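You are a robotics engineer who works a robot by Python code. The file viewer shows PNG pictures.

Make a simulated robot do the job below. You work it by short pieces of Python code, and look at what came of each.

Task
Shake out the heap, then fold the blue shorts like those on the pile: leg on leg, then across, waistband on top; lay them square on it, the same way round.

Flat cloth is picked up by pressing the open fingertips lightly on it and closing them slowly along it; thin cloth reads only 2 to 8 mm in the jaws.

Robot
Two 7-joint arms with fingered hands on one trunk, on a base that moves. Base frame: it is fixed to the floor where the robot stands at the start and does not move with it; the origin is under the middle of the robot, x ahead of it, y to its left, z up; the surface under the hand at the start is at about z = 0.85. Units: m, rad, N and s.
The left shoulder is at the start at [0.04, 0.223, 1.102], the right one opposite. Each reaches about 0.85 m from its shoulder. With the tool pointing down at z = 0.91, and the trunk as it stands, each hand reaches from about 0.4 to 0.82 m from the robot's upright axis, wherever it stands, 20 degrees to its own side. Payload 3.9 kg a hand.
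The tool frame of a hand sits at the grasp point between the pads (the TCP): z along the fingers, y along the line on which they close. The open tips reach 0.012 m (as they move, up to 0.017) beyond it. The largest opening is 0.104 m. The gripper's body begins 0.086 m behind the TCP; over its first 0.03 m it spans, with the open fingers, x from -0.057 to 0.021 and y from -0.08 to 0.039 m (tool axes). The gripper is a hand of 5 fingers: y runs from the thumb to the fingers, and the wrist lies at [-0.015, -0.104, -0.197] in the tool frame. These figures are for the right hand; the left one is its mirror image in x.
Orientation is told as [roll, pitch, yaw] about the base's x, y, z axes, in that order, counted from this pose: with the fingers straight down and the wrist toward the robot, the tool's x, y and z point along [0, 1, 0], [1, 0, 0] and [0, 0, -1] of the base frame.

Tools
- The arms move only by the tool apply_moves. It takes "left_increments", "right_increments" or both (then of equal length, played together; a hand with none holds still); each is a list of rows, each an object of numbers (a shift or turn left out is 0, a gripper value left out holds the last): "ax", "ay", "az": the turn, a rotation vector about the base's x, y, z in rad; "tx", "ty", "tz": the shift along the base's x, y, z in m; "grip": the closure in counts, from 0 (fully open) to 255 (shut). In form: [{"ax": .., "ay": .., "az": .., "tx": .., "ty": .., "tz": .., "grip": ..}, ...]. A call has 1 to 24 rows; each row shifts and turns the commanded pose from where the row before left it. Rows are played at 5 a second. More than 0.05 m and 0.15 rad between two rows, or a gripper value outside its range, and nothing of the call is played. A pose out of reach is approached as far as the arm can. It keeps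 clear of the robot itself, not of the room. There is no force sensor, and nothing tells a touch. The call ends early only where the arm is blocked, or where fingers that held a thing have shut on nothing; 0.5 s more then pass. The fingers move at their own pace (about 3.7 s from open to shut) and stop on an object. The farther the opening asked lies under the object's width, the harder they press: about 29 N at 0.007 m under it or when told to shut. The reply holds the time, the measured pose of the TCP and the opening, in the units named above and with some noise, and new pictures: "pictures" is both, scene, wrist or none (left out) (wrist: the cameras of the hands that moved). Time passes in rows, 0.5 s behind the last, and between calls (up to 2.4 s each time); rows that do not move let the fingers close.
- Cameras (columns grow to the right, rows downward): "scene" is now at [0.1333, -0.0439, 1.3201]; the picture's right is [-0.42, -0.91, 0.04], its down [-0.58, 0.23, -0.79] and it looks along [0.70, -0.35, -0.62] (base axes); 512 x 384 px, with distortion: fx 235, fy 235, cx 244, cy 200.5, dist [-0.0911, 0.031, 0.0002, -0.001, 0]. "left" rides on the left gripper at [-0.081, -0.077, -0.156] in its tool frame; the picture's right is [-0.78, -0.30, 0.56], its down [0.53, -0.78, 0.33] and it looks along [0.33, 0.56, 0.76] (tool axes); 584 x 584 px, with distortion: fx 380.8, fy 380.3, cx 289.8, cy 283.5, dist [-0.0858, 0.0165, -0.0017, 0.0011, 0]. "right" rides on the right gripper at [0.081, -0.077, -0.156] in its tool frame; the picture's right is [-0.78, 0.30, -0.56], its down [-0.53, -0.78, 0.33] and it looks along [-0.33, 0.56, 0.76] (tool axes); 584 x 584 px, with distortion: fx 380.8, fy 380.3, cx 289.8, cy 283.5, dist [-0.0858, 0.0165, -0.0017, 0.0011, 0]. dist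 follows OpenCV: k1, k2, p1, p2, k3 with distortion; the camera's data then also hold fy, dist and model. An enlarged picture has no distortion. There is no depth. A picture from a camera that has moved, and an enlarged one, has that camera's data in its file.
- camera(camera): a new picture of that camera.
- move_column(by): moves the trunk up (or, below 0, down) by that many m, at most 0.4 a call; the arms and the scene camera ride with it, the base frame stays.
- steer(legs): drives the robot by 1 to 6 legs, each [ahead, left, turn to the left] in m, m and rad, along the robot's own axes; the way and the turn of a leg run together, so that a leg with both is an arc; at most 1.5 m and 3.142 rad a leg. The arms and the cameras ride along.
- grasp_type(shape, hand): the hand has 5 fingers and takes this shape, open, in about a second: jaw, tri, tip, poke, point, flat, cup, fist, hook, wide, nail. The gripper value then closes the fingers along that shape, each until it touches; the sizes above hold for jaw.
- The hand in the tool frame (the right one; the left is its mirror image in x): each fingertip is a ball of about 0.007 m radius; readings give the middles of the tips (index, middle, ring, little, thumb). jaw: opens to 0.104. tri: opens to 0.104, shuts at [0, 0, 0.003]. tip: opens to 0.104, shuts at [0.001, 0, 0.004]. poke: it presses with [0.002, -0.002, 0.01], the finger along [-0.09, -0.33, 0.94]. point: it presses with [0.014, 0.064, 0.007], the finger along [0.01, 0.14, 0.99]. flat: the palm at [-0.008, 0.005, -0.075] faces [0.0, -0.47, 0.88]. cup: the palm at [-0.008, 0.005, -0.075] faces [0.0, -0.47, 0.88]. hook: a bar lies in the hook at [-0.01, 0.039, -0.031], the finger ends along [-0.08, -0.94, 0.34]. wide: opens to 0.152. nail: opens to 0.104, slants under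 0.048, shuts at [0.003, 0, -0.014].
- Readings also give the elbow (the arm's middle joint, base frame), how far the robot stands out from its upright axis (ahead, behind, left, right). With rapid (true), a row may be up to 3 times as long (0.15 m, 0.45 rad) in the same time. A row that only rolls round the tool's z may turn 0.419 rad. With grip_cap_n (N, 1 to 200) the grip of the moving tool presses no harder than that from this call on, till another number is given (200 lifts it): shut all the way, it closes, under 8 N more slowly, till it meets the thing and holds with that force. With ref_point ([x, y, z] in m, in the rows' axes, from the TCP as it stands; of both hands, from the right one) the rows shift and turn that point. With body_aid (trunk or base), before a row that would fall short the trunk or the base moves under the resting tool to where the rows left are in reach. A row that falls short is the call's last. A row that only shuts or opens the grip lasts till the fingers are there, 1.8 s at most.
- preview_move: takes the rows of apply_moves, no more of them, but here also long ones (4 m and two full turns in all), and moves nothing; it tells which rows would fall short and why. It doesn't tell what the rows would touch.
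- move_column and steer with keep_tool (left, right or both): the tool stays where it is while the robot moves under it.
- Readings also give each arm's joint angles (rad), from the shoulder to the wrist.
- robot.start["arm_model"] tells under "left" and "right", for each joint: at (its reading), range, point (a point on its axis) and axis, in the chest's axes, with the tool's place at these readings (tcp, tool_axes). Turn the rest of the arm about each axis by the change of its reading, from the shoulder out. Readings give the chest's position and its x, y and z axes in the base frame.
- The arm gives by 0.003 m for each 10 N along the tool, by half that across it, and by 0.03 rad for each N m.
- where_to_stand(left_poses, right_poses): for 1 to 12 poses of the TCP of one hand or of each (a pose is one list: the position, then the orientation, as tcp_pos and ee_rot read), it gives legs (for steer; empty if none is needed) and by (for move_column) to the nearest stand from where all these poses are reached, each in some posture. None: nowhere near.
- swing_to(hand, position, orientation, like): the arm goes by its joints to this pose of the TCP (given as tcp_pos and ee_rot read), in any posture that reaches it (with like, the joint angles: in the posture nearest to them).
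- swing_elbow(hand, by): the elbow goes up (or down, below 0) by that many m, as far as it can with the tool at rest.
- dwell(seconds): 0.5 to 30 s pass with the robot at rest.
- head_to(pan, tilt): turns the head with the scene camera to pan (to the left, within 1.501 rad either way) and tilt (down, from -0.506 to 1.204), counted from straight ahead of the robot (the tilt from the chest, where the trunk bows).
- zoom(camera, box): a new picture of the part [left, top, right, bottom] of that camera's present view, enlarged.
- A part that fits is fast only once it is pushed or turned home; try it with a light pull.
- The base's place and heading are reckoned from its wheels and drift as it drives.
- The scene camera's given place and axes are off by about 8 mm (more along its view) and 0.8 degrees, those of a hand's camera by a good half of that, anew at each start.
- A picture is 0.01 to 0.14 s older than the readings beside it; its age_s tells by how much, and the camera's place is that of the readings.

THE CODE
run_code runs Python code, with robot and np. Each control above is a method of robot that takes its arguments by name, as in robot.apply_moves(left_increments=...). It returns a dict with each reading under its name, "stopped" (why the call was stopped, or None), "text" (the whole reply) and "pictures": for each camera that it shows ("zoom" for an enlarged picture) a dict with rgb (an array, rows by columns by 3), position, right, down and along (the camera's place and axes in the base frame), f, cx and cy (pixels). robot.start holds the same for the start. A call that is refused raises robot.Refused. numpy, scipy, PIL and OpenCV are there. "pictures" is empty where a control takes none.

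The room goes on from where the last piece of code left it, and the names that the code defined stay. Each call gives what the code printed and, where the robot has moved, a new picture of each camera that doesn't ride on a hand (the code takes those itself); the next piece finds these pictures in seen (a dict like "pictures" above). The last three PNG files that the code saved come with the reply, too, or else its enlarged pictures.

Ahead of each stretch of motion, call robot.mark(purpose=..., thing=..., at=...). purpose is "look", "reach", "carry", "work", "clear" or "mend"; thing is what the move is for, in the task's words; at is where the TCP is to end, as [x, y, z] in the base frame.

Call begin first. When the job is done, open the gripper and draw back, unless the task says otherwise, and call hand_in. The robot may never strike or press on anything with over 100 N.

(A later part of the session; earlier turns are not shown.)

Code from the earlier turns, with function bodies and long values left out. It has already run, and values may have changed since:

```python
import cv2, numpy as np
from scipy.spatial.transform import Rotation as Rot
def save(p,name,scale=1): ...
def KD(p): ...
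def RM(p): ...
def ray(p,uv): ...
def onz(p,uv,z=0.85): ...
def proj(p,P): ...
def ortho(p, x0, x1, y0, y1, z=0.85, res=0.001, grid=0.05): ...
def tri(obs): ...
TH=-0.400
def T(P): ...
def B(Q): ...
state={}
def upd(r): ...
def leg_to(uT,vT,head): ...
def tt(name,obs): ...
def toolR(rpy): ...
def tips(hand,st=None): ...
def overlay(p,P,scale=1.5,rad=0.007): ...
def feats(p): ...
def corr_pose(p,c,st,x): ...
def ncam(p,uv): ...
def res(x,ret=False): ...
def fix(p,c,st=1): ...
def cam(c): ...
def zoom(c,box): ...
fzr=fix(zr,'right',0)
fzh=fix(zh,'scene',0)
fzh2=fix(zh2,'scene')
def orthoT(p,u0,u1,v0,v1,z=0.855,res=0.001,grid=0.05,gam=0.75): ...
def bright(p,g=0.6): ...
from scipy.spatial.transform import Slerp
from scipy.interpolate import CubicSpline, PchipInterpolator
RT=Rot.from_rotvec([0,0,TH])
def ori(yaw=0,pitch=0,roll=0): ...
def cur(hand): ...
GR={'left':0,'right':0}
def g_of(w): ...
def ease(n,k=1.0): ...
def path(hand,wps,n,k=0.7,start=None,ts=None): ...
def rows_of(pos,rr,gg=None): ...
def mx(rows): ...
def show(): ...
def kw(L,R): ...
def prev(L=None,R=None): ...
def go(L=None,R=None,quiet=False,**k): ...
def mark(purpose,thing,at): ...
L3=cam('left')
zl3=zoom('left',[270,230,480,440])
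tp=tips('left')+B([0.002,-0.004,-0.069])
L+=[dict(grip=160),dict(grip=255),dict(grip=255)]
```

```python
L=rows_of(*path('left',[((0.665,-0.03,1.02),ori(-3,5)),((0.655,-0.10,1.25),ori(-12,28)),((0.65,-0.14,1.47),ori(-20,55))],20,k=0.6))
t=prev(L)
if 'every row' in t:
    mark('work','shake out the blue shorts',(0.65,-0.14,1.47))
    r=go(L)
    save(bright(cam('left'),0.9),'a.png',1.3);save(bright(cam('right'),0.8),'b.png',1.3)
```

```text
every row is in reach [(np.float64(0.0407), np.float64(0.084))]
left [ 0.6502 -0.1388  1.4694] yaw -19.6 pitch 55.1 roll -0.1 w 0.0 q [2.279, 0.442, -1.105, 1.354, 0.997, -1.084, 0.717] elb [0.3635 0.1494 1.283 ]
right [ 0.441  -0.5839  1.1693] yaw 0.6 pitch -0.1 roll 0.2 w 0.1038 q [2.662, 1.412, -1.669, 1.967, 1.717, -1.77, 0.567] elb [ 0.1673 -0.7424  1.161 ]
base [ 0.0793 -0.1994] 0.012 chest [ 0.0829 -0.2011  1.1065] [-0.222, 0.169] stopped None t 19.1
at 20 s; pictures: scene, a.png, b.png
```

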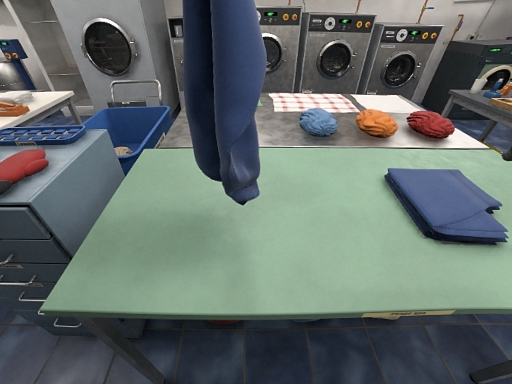

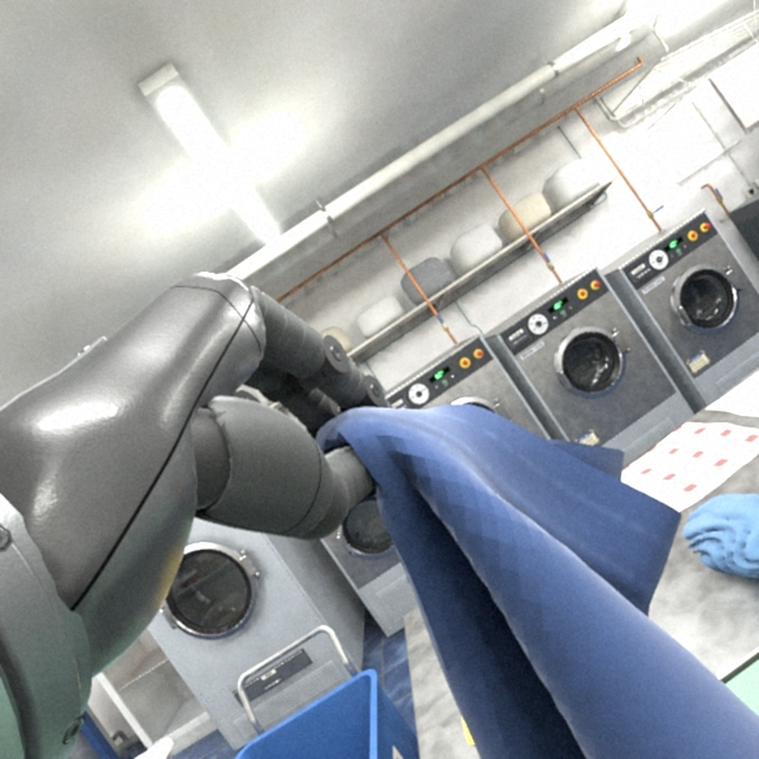

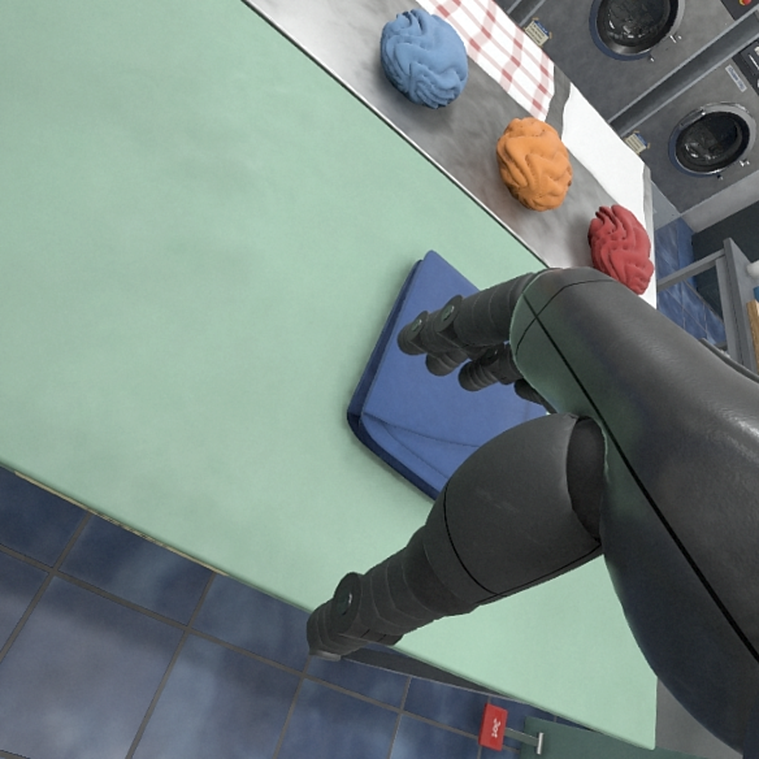

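```python
print(state['left_fingertips'])
mark('look','the hanging blue shorts',(0.65,-0.14,1.47))
r=upd(robot.head_to(pan=0.0,tilt=0.1))
S4=cam('scene');L4=cam('left')
save(bright(zoom('scene',[130,60,330,210]),0.6),'a.png',2)
save(bright(zoom('scene',[130,190,330,340]),0.6),'b.png',2)
zl4=zoom('left',[220,260,560,584]);save(bright(zl4,0.9),'c.png',1.5)
show()
```

```text
[[-0.0082, 0.012, 0.0062], [0.0113, 0.0051, 0.0037], [0.0274, -0.0007, -0.0003], [0.0431, 0.0011, -0.0123], [-0.0024, -0.002, -0.0007]]
left [ 0.6502 -0.1391  1.4692] yaw -19.6 pitch 55.0 roll 0.0 w 0.0 q [2.279, 0.442, -1.105, 1.354, 0.997, -1.084, 0.716] elb [0.3635 0.1494 1.283 ]
right [ 0.441  -0.584   1.1692] yaw 0.6 pitch -0.2 roll 0.2 w 0.1038 q [2.662, 1.412, -1.669, 1.967, 1.717, -1.77, 0.567] elb [ 0.1673 -0.7424  1.161 ]
base [ 0.0793 -0.1994] 0.012 chest [ 0.0829 -0.2012  1.1065] [-0.222, 0.169] stopped None t 21.3
at 22 s; pictures: scene, a.png, b.png, c.png
```

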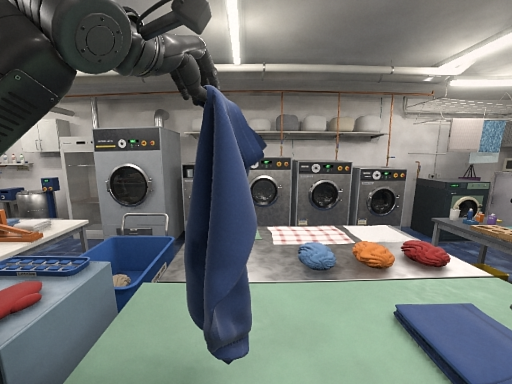

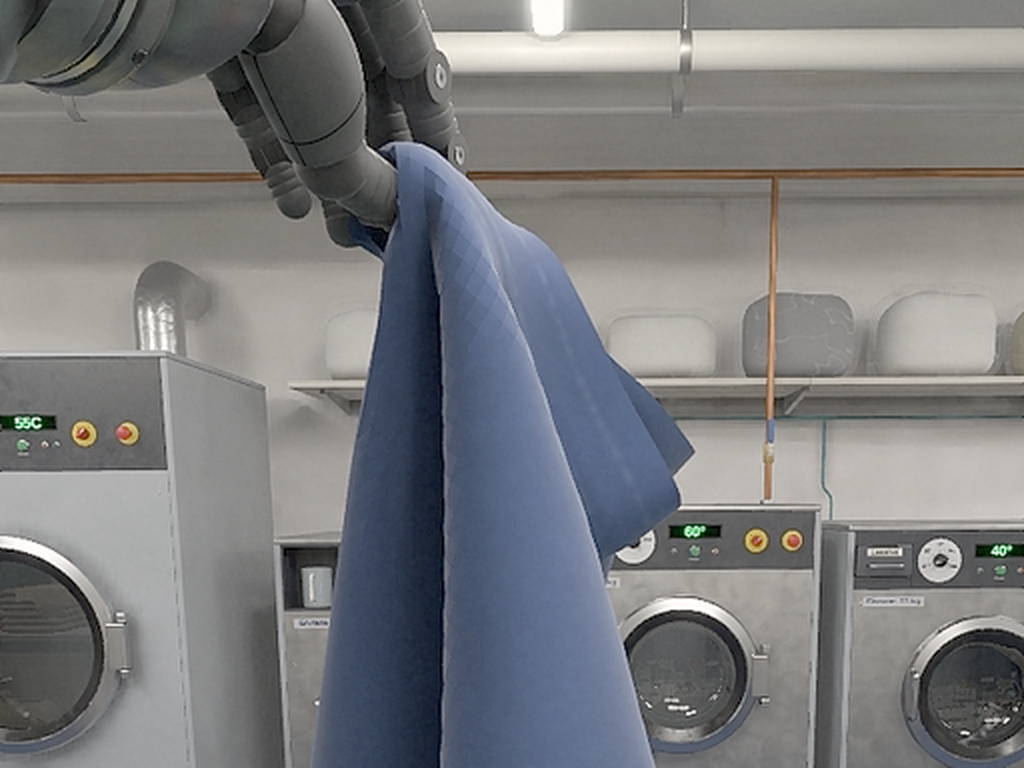

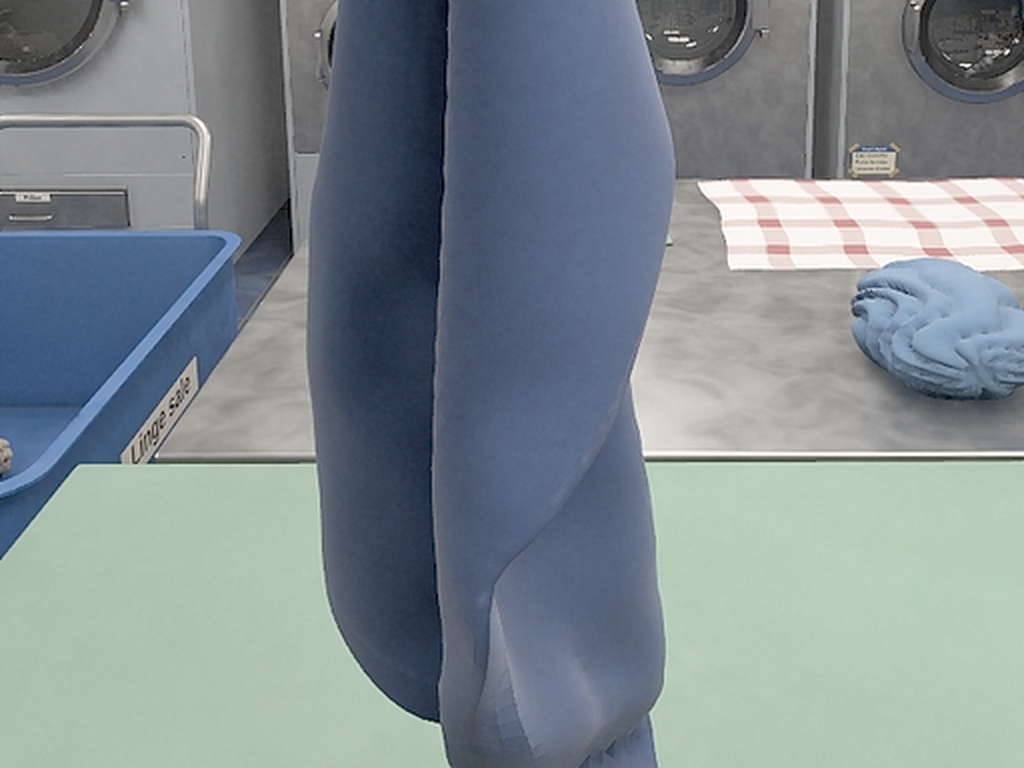

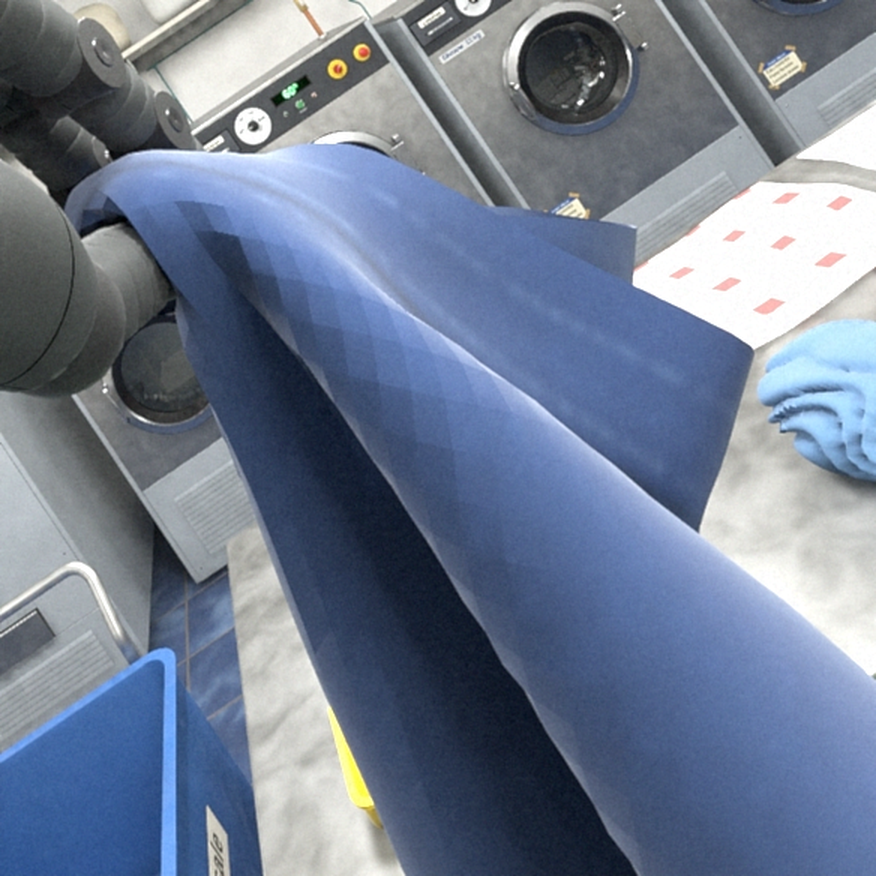

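```python
zs4=zoom('scene',[130,60,330,210])
tt('A',[(zs4,(693,452),2),(zl4,(635,226),1.5)])
tt('B',[(zs4,(680,497),2),(zl4,(753,349),1.5)])
zb4=zoom('scene',[160,260,300,370]); save(bright(zb4,0.5),'a.png',2)
zc4=zoom('scene',[200,90,290,180]); save(bright(zc4,0.5),'b.png',2)
zd4=zoom('left',[330,300,510,480]); save(bright(zd4,0.8),'c.png',1.5)
```

```text
A [ 0.7035 -0.2415  1.3929] [0.002 0.002]
B [ 0.6571 -0.2325  1.3747] [0.0014 0.0014]
at 23 s; pictures: a.png, b.png, c.png
```

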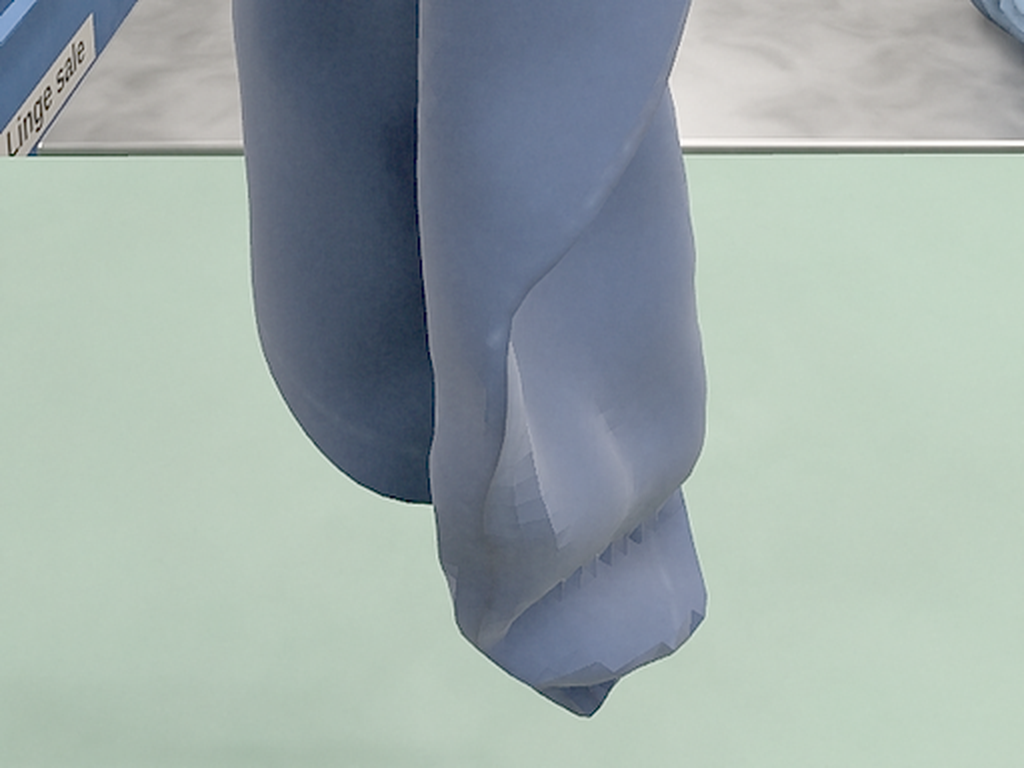

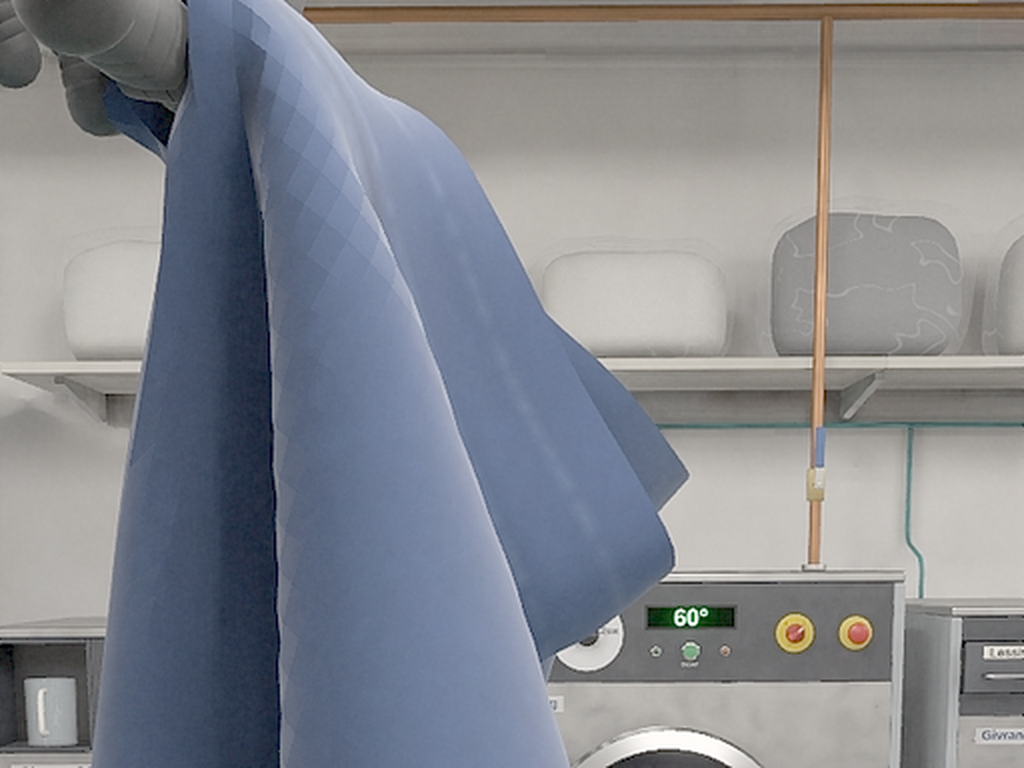

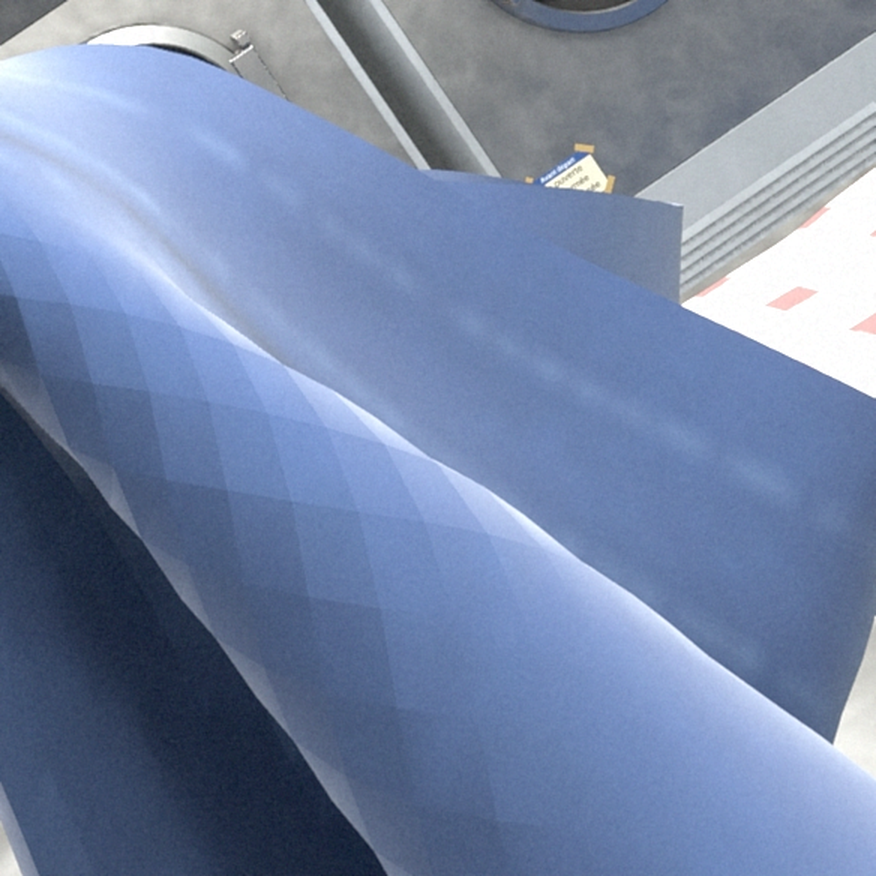

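```python
R=rows_of(*path('right',[((0.57,-0.47,1.30),ori(0,0,50),g_of(0.07)),((0.650,-0.315,1.385),ori(0,0,85),g_of(0.04))],14,k=0.6))
t=prev(None,R)
if 'every row' in t:
    mark('reach','waistband corner of the blue shorts',(0.652,-0.21,1.385))
    r=go(None,R)
    R5=cam('right');L5=cam('left');zs5=zoom('scene',[180,70,380,220])
    save(bright(R5,0.7),'a.png',1.6);save(bright(L5,0.9),'b.png',1.5);save(bright(zs5,0.6),'c.png',2)
```

```text
every row is in reach [(np.float64(0.0389), np.float64(0.141))]
left [ 0.6504 -0.1389  1.4687] yaw -19.6 pitch 55.1 roll -0.1 w 0.0 q [2.293, 0.449, -1.129, 1.358, 1.007, -1.073, 0.73] elb [0.3605 0.1513 1.286 ]
right [ 0.649  -0.3137  1.3862] yaw 0.0 pitch -0.3 roll 84.9 w 0.0393 q [2.25, 0.827, -1.524, 1.358, 2.363, -0.665, 1.112] elb [ 0.323  -0.6484  1.232 ]
base [ 0.0793 -0.1994] 0.012 chest [ 0.084  -0.2004  1.1065] [-0.222, 0.169] stopped None t 27.1
at 27 s; pictures: scene, a.png, b.png, c.png
```

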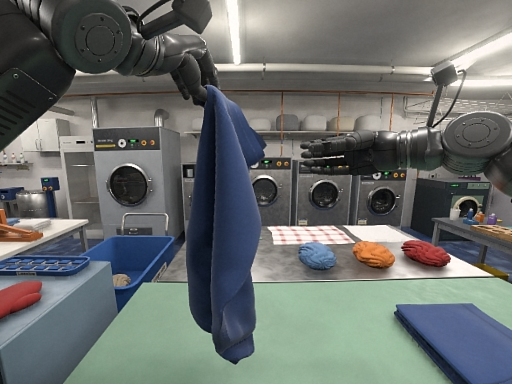

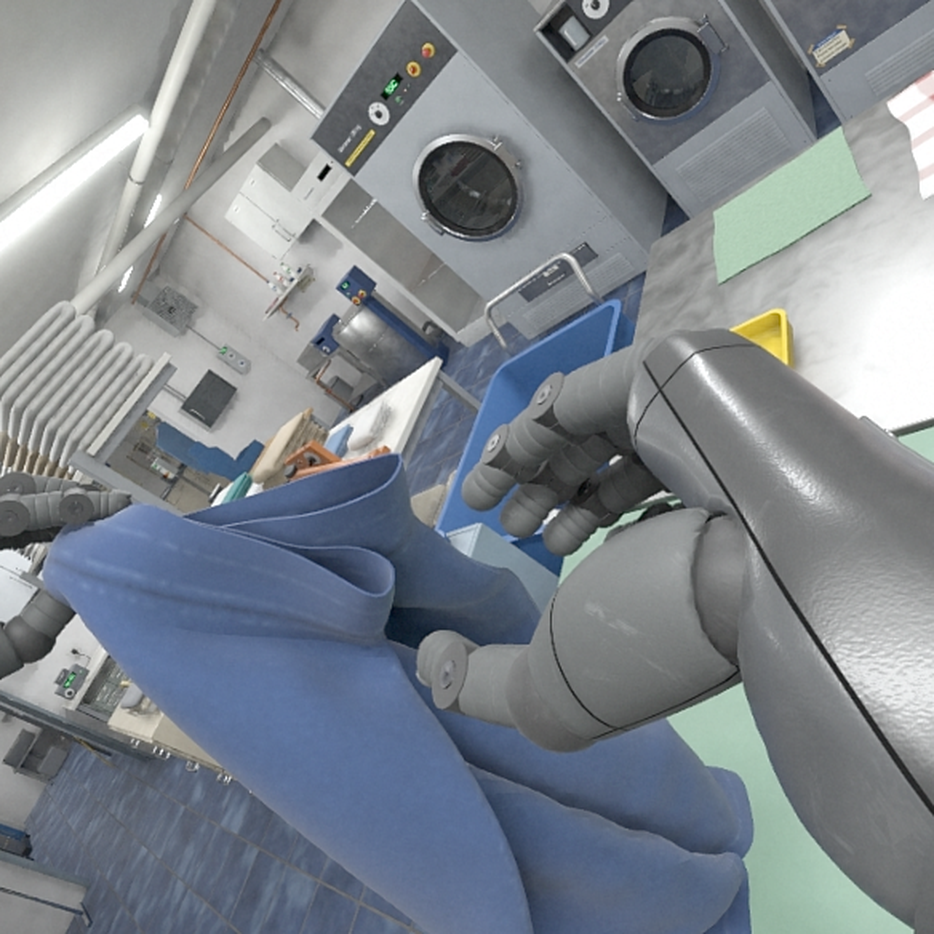

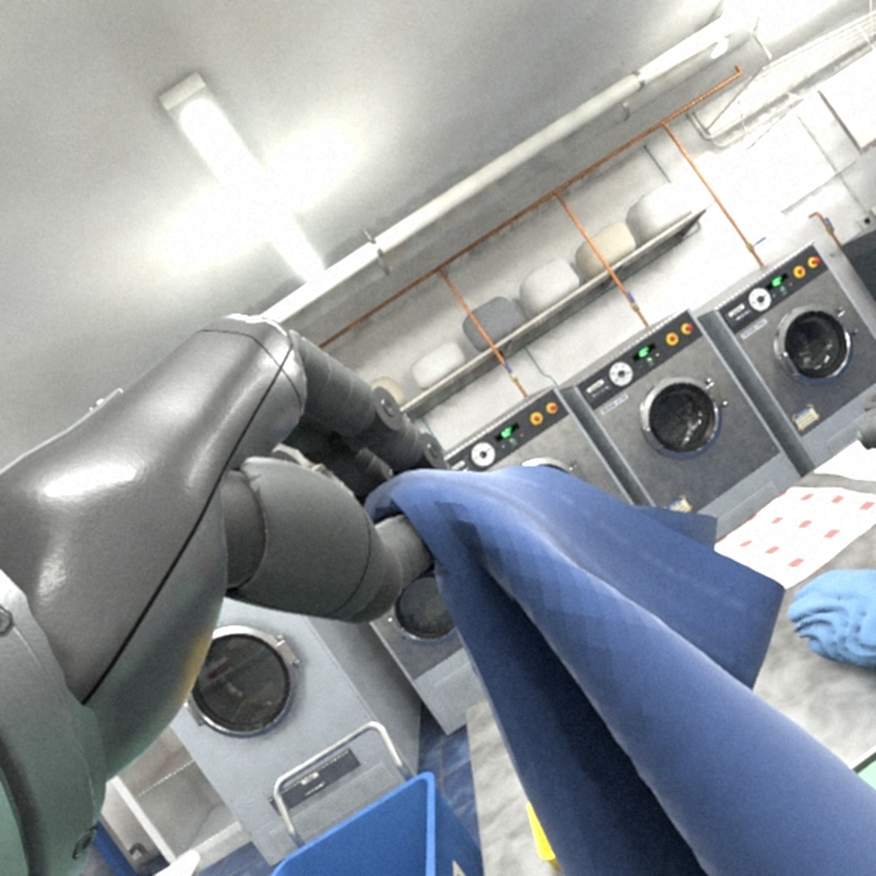

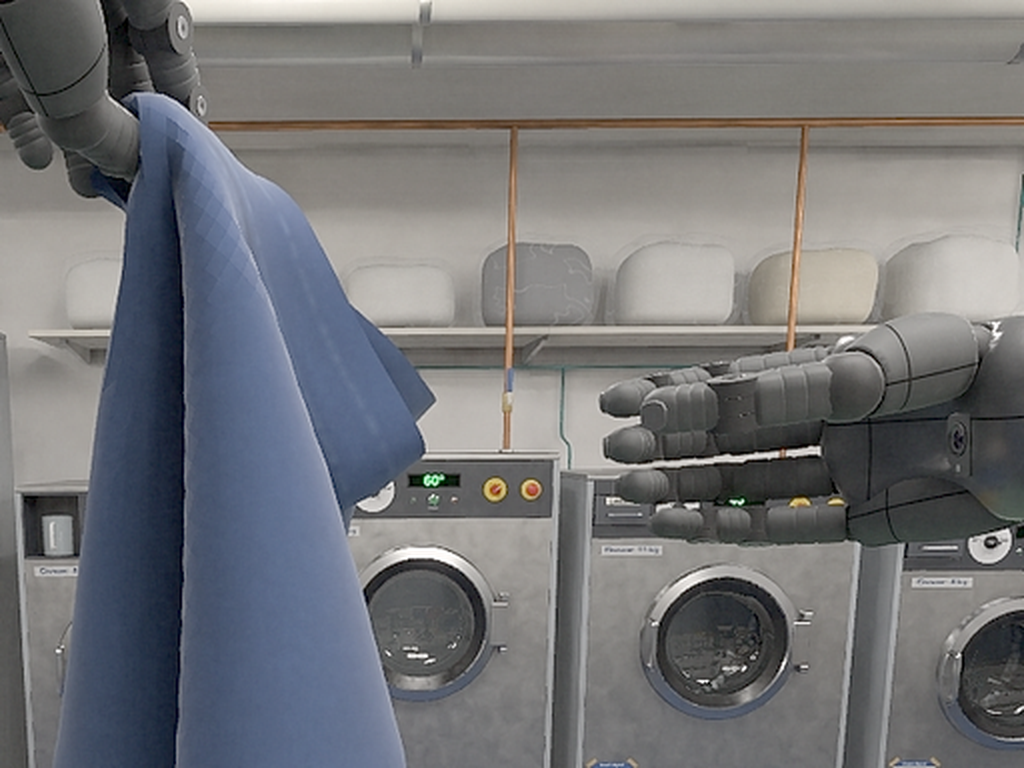

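```python
zr5=zoom('right',[20,240,300,520]);save(bright(zr5,0.7),'a.png',1.7)
zr5b=zoom('right',[130,270,270,410]);save(bright(zr5b,0.7),'b.png',1.7)
zr5c=zoom('right',[270,380,474,584]);save(bright(zr5c,0.7),'c.png',1.5)
```

```text
at 28 s; pictures: a.png, b.png, c.png
```

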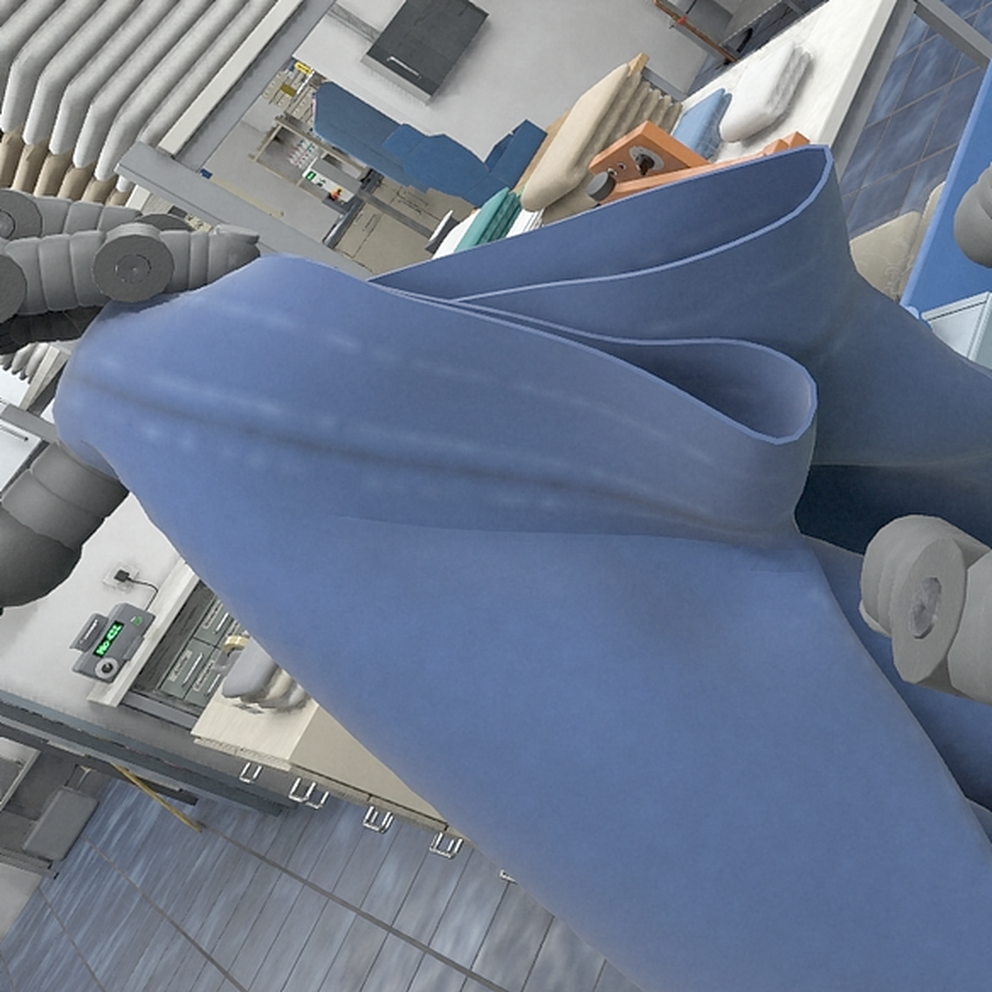

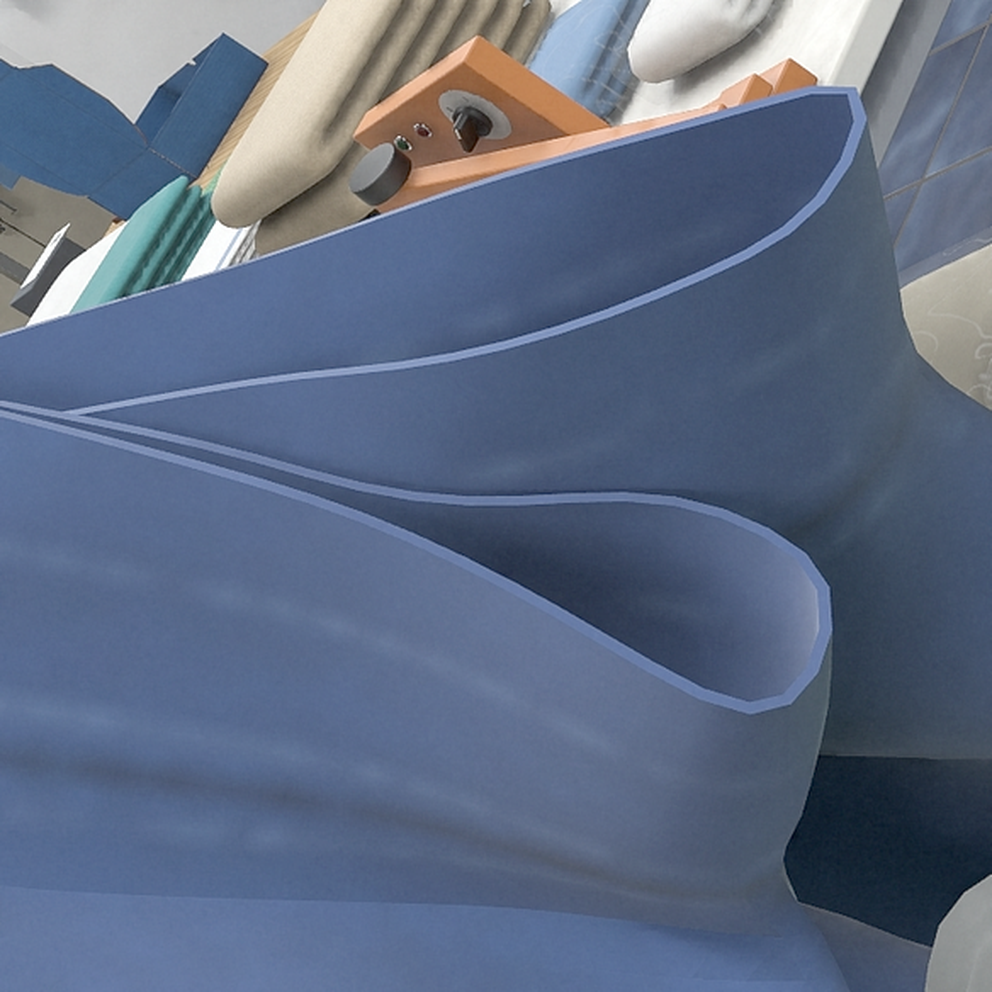

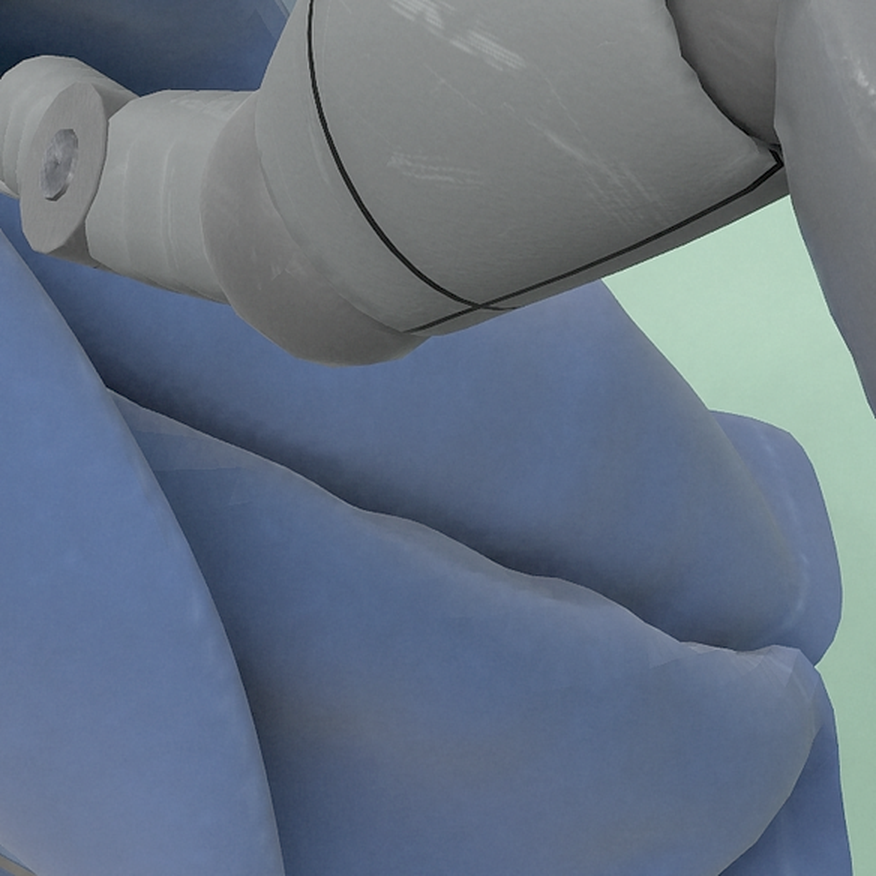

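```python
def enh(p,s=2,k=7,sig=12,pre=1.2):
    a=np.asarray(p['rgb'] if isinstance(p,dict) else p).astype(np.float32)
    g=np.log(a.sum(2)+20); g=cv2.GaussianBlur(g,(0,0),pre)
    lo=cv2.medianBlur(np.clip((g-g.min())/(g.max()-g.min())*255,0,255).astype(np.uint8),2*sig+1).astype(np.float32)/255*(g.max()-g.min())+g.min()
    hp=np.clip((g-cv2.GaussianBlur(lo,(0,0),1))*k,-0.5,0.5)
    base=255*(a/255.)**0.55
    out=np.clip(base*(1+hp[...,None]),0,255).astype(np.uint8)
    return cv2.resize(out,None,fx=s,fy=s,interpolation=cv2.INTER_CUBIC)
za_=zoom('scene',[170,80,290,230]);zb_=zoom('scene',[170,220,290,370])
save(np.hstack([enh(za_)[:,200:830],enh(zb_)[:,200:830]]),'a.png')
save(enh(zoom('right',[20,270,334,584]),1.7),'b.png')
save(enh(zoom('left',[230,250,564,584]),1.6,k=5,pre=1.6),'c.png')
```

```text
at 28 s; pictures: a.png, b.png, c.png
```

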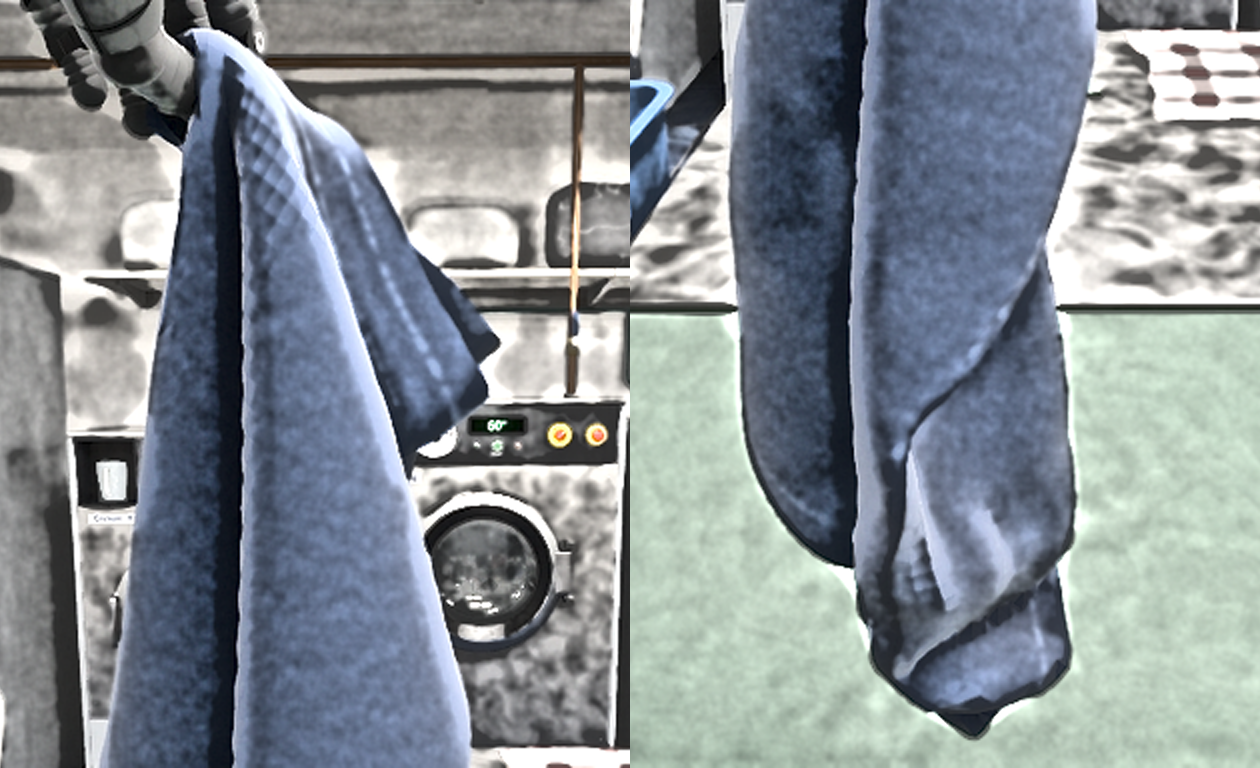

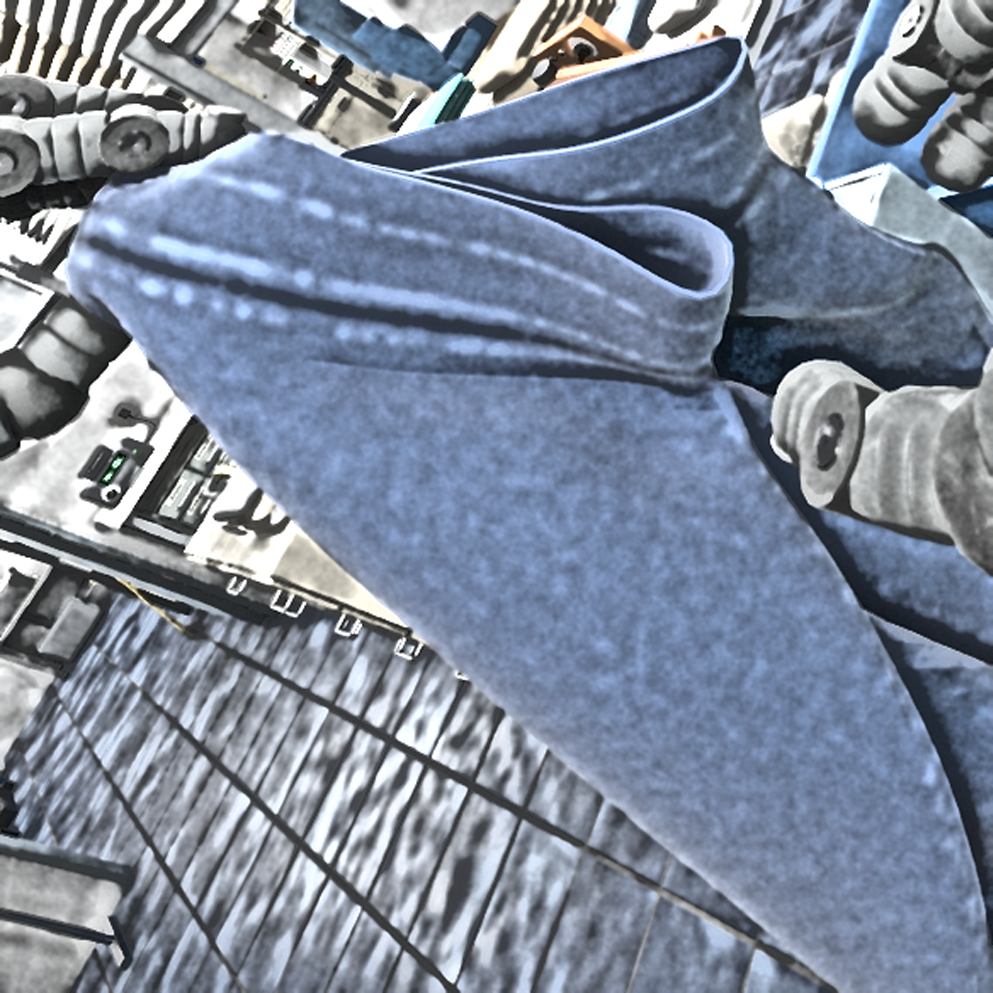

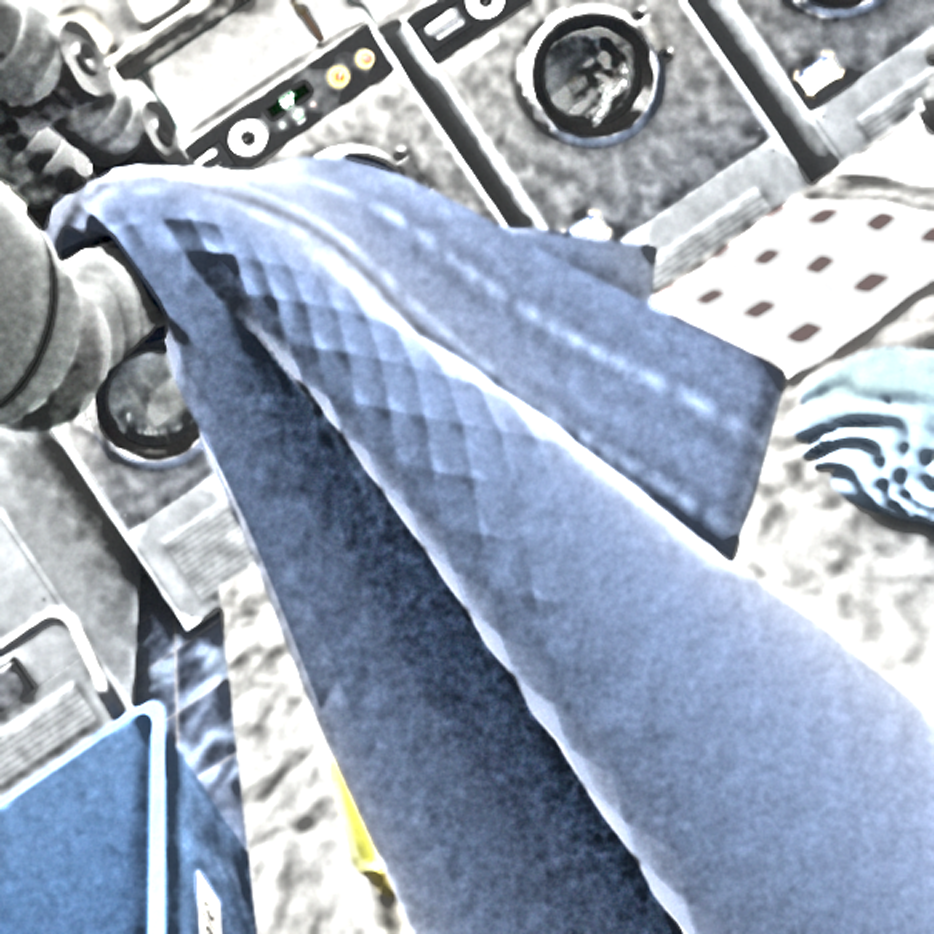

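```python
zs6=zoom('scene',[200,90,290,180]);zr6=zoom('right',[130,270,270,410]);zl6=zoom('left',[380,300,560,480])
tt('B',[(zr6,(800,690),1.7),(zs6,(674,565),2)])
tt('B2',[(zr6,(755,712),1.7),(zs6,(672,540),2)])
tt('B3',[(zr6,(828,600),1.7),(zs6,(674,565),2)])
tt('A',[(zr6,(858,95),1.7),(zs6,(689,476),2)])
tt('Bbase',[(zr6,(785,860),1.7),(zs6,(548,650),2)])
p,r_=cur('right'); d=np.array([0.654,-0.204,1.380])-p
tp=tips('right')+B(d)
save(overlay(zs6,tp,2),'a.png');save(overlay(zr6,tp,1.5),'b.png');save(overlay(zl6,tp,1.5),'c.png')
```

```text
B [ 0.6617 -0.233   1.3713] [0.0013 0.0013]
B2 [ 0.6576 -0.2326  1.3757] [0.0022 0.0022]
B3 [ 0.6709 -0.2335  1.3718] [0.0007 0.0007]
A [ 0.7164 -0.2402  1.3931] [0.0004 0.0004]
Bbase [ 0.6554 -0.2058  1.3528] [0.0019 0.0019]
at 28 s; pictures: a.png, b.png, c.png
```

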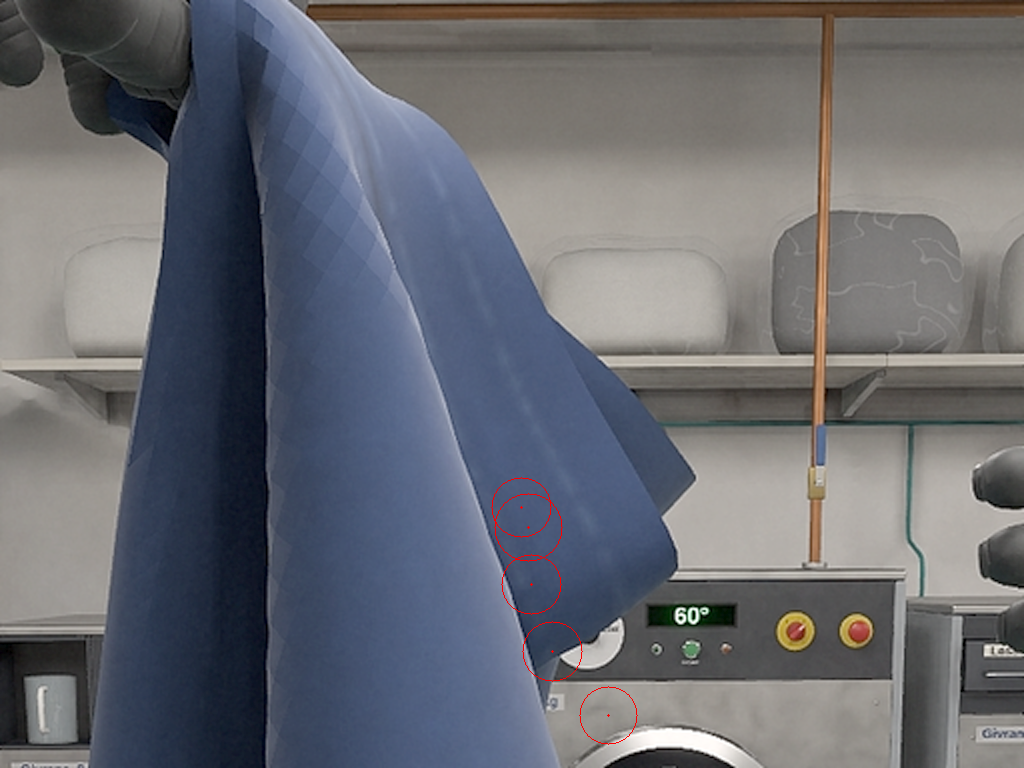

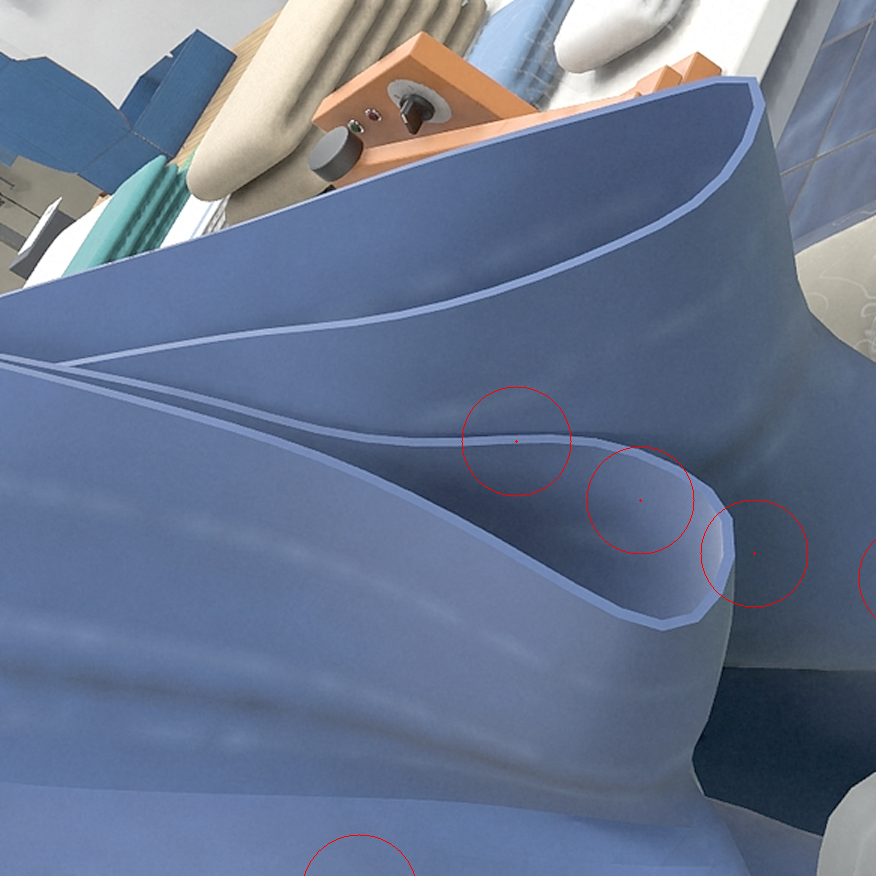

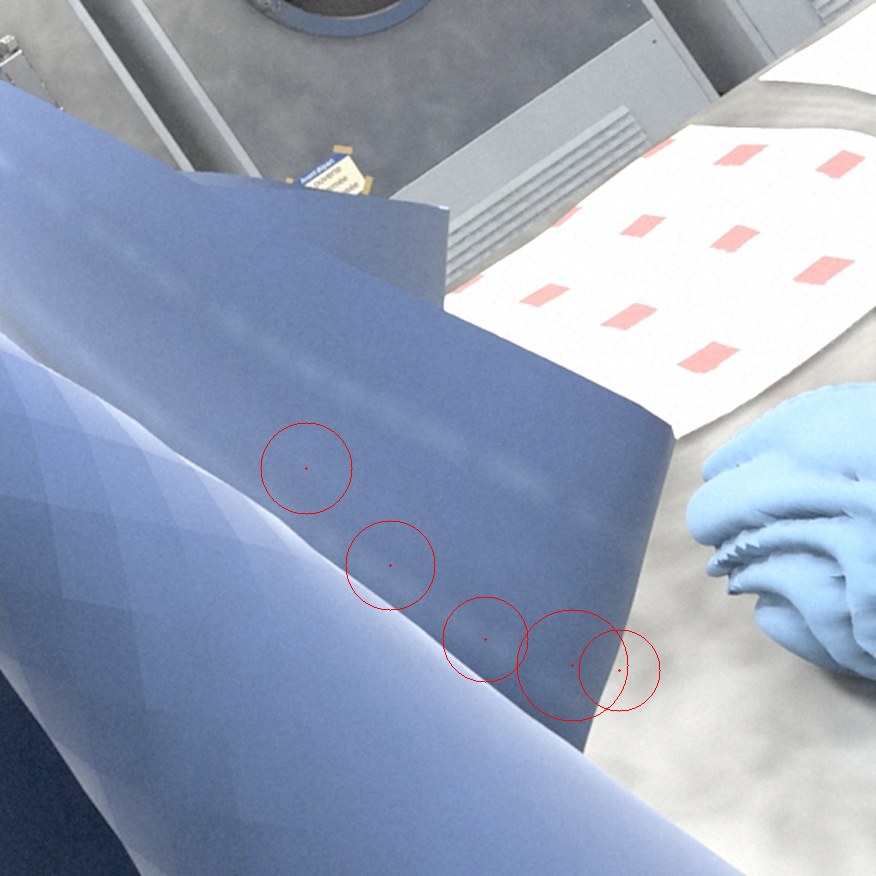

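```python
R=rows_of(*path('right',[((0.661,-0.262,1.381),ori(0,0,85)),((0.662,-0.204,1.380),ori(0,0,85))],7,k=0.7))
r=go(None,R)
save(bright(zoom('right',[130,200,480,550]),0.7),'a.png',1.5);save(bright(zoom('scene',[200,90,310,200]),0.6),'b.png',2)
```

```text
left [ 0.6504 -0.1382  1.4687] yaw -19.6 pitch 55.1 roll -0.1 w 0.0 q [2.295, 0.447, -1.127, 1.358, 1.007, -1.073, 0.73] elb [0.3605 0.1513 1.286 ]
right [ 0.662  -0.2032  1.3802] yaw 0.0 pitch -0.0 roll 84.9 w 0.0393 q [2.314, 0.611, -1.672, 1.358, 2.29, -0.445, 1.283] elb [ 0.3503 -0.5923  1.2681]
base [ 0.0793 -0.1994] 0.012 chest [ 0.0842 -0.2     1.1062] [-0.222, 0.169] stopped None t 29.9
at 31 s; pictures: scene, a.png, b.png
```

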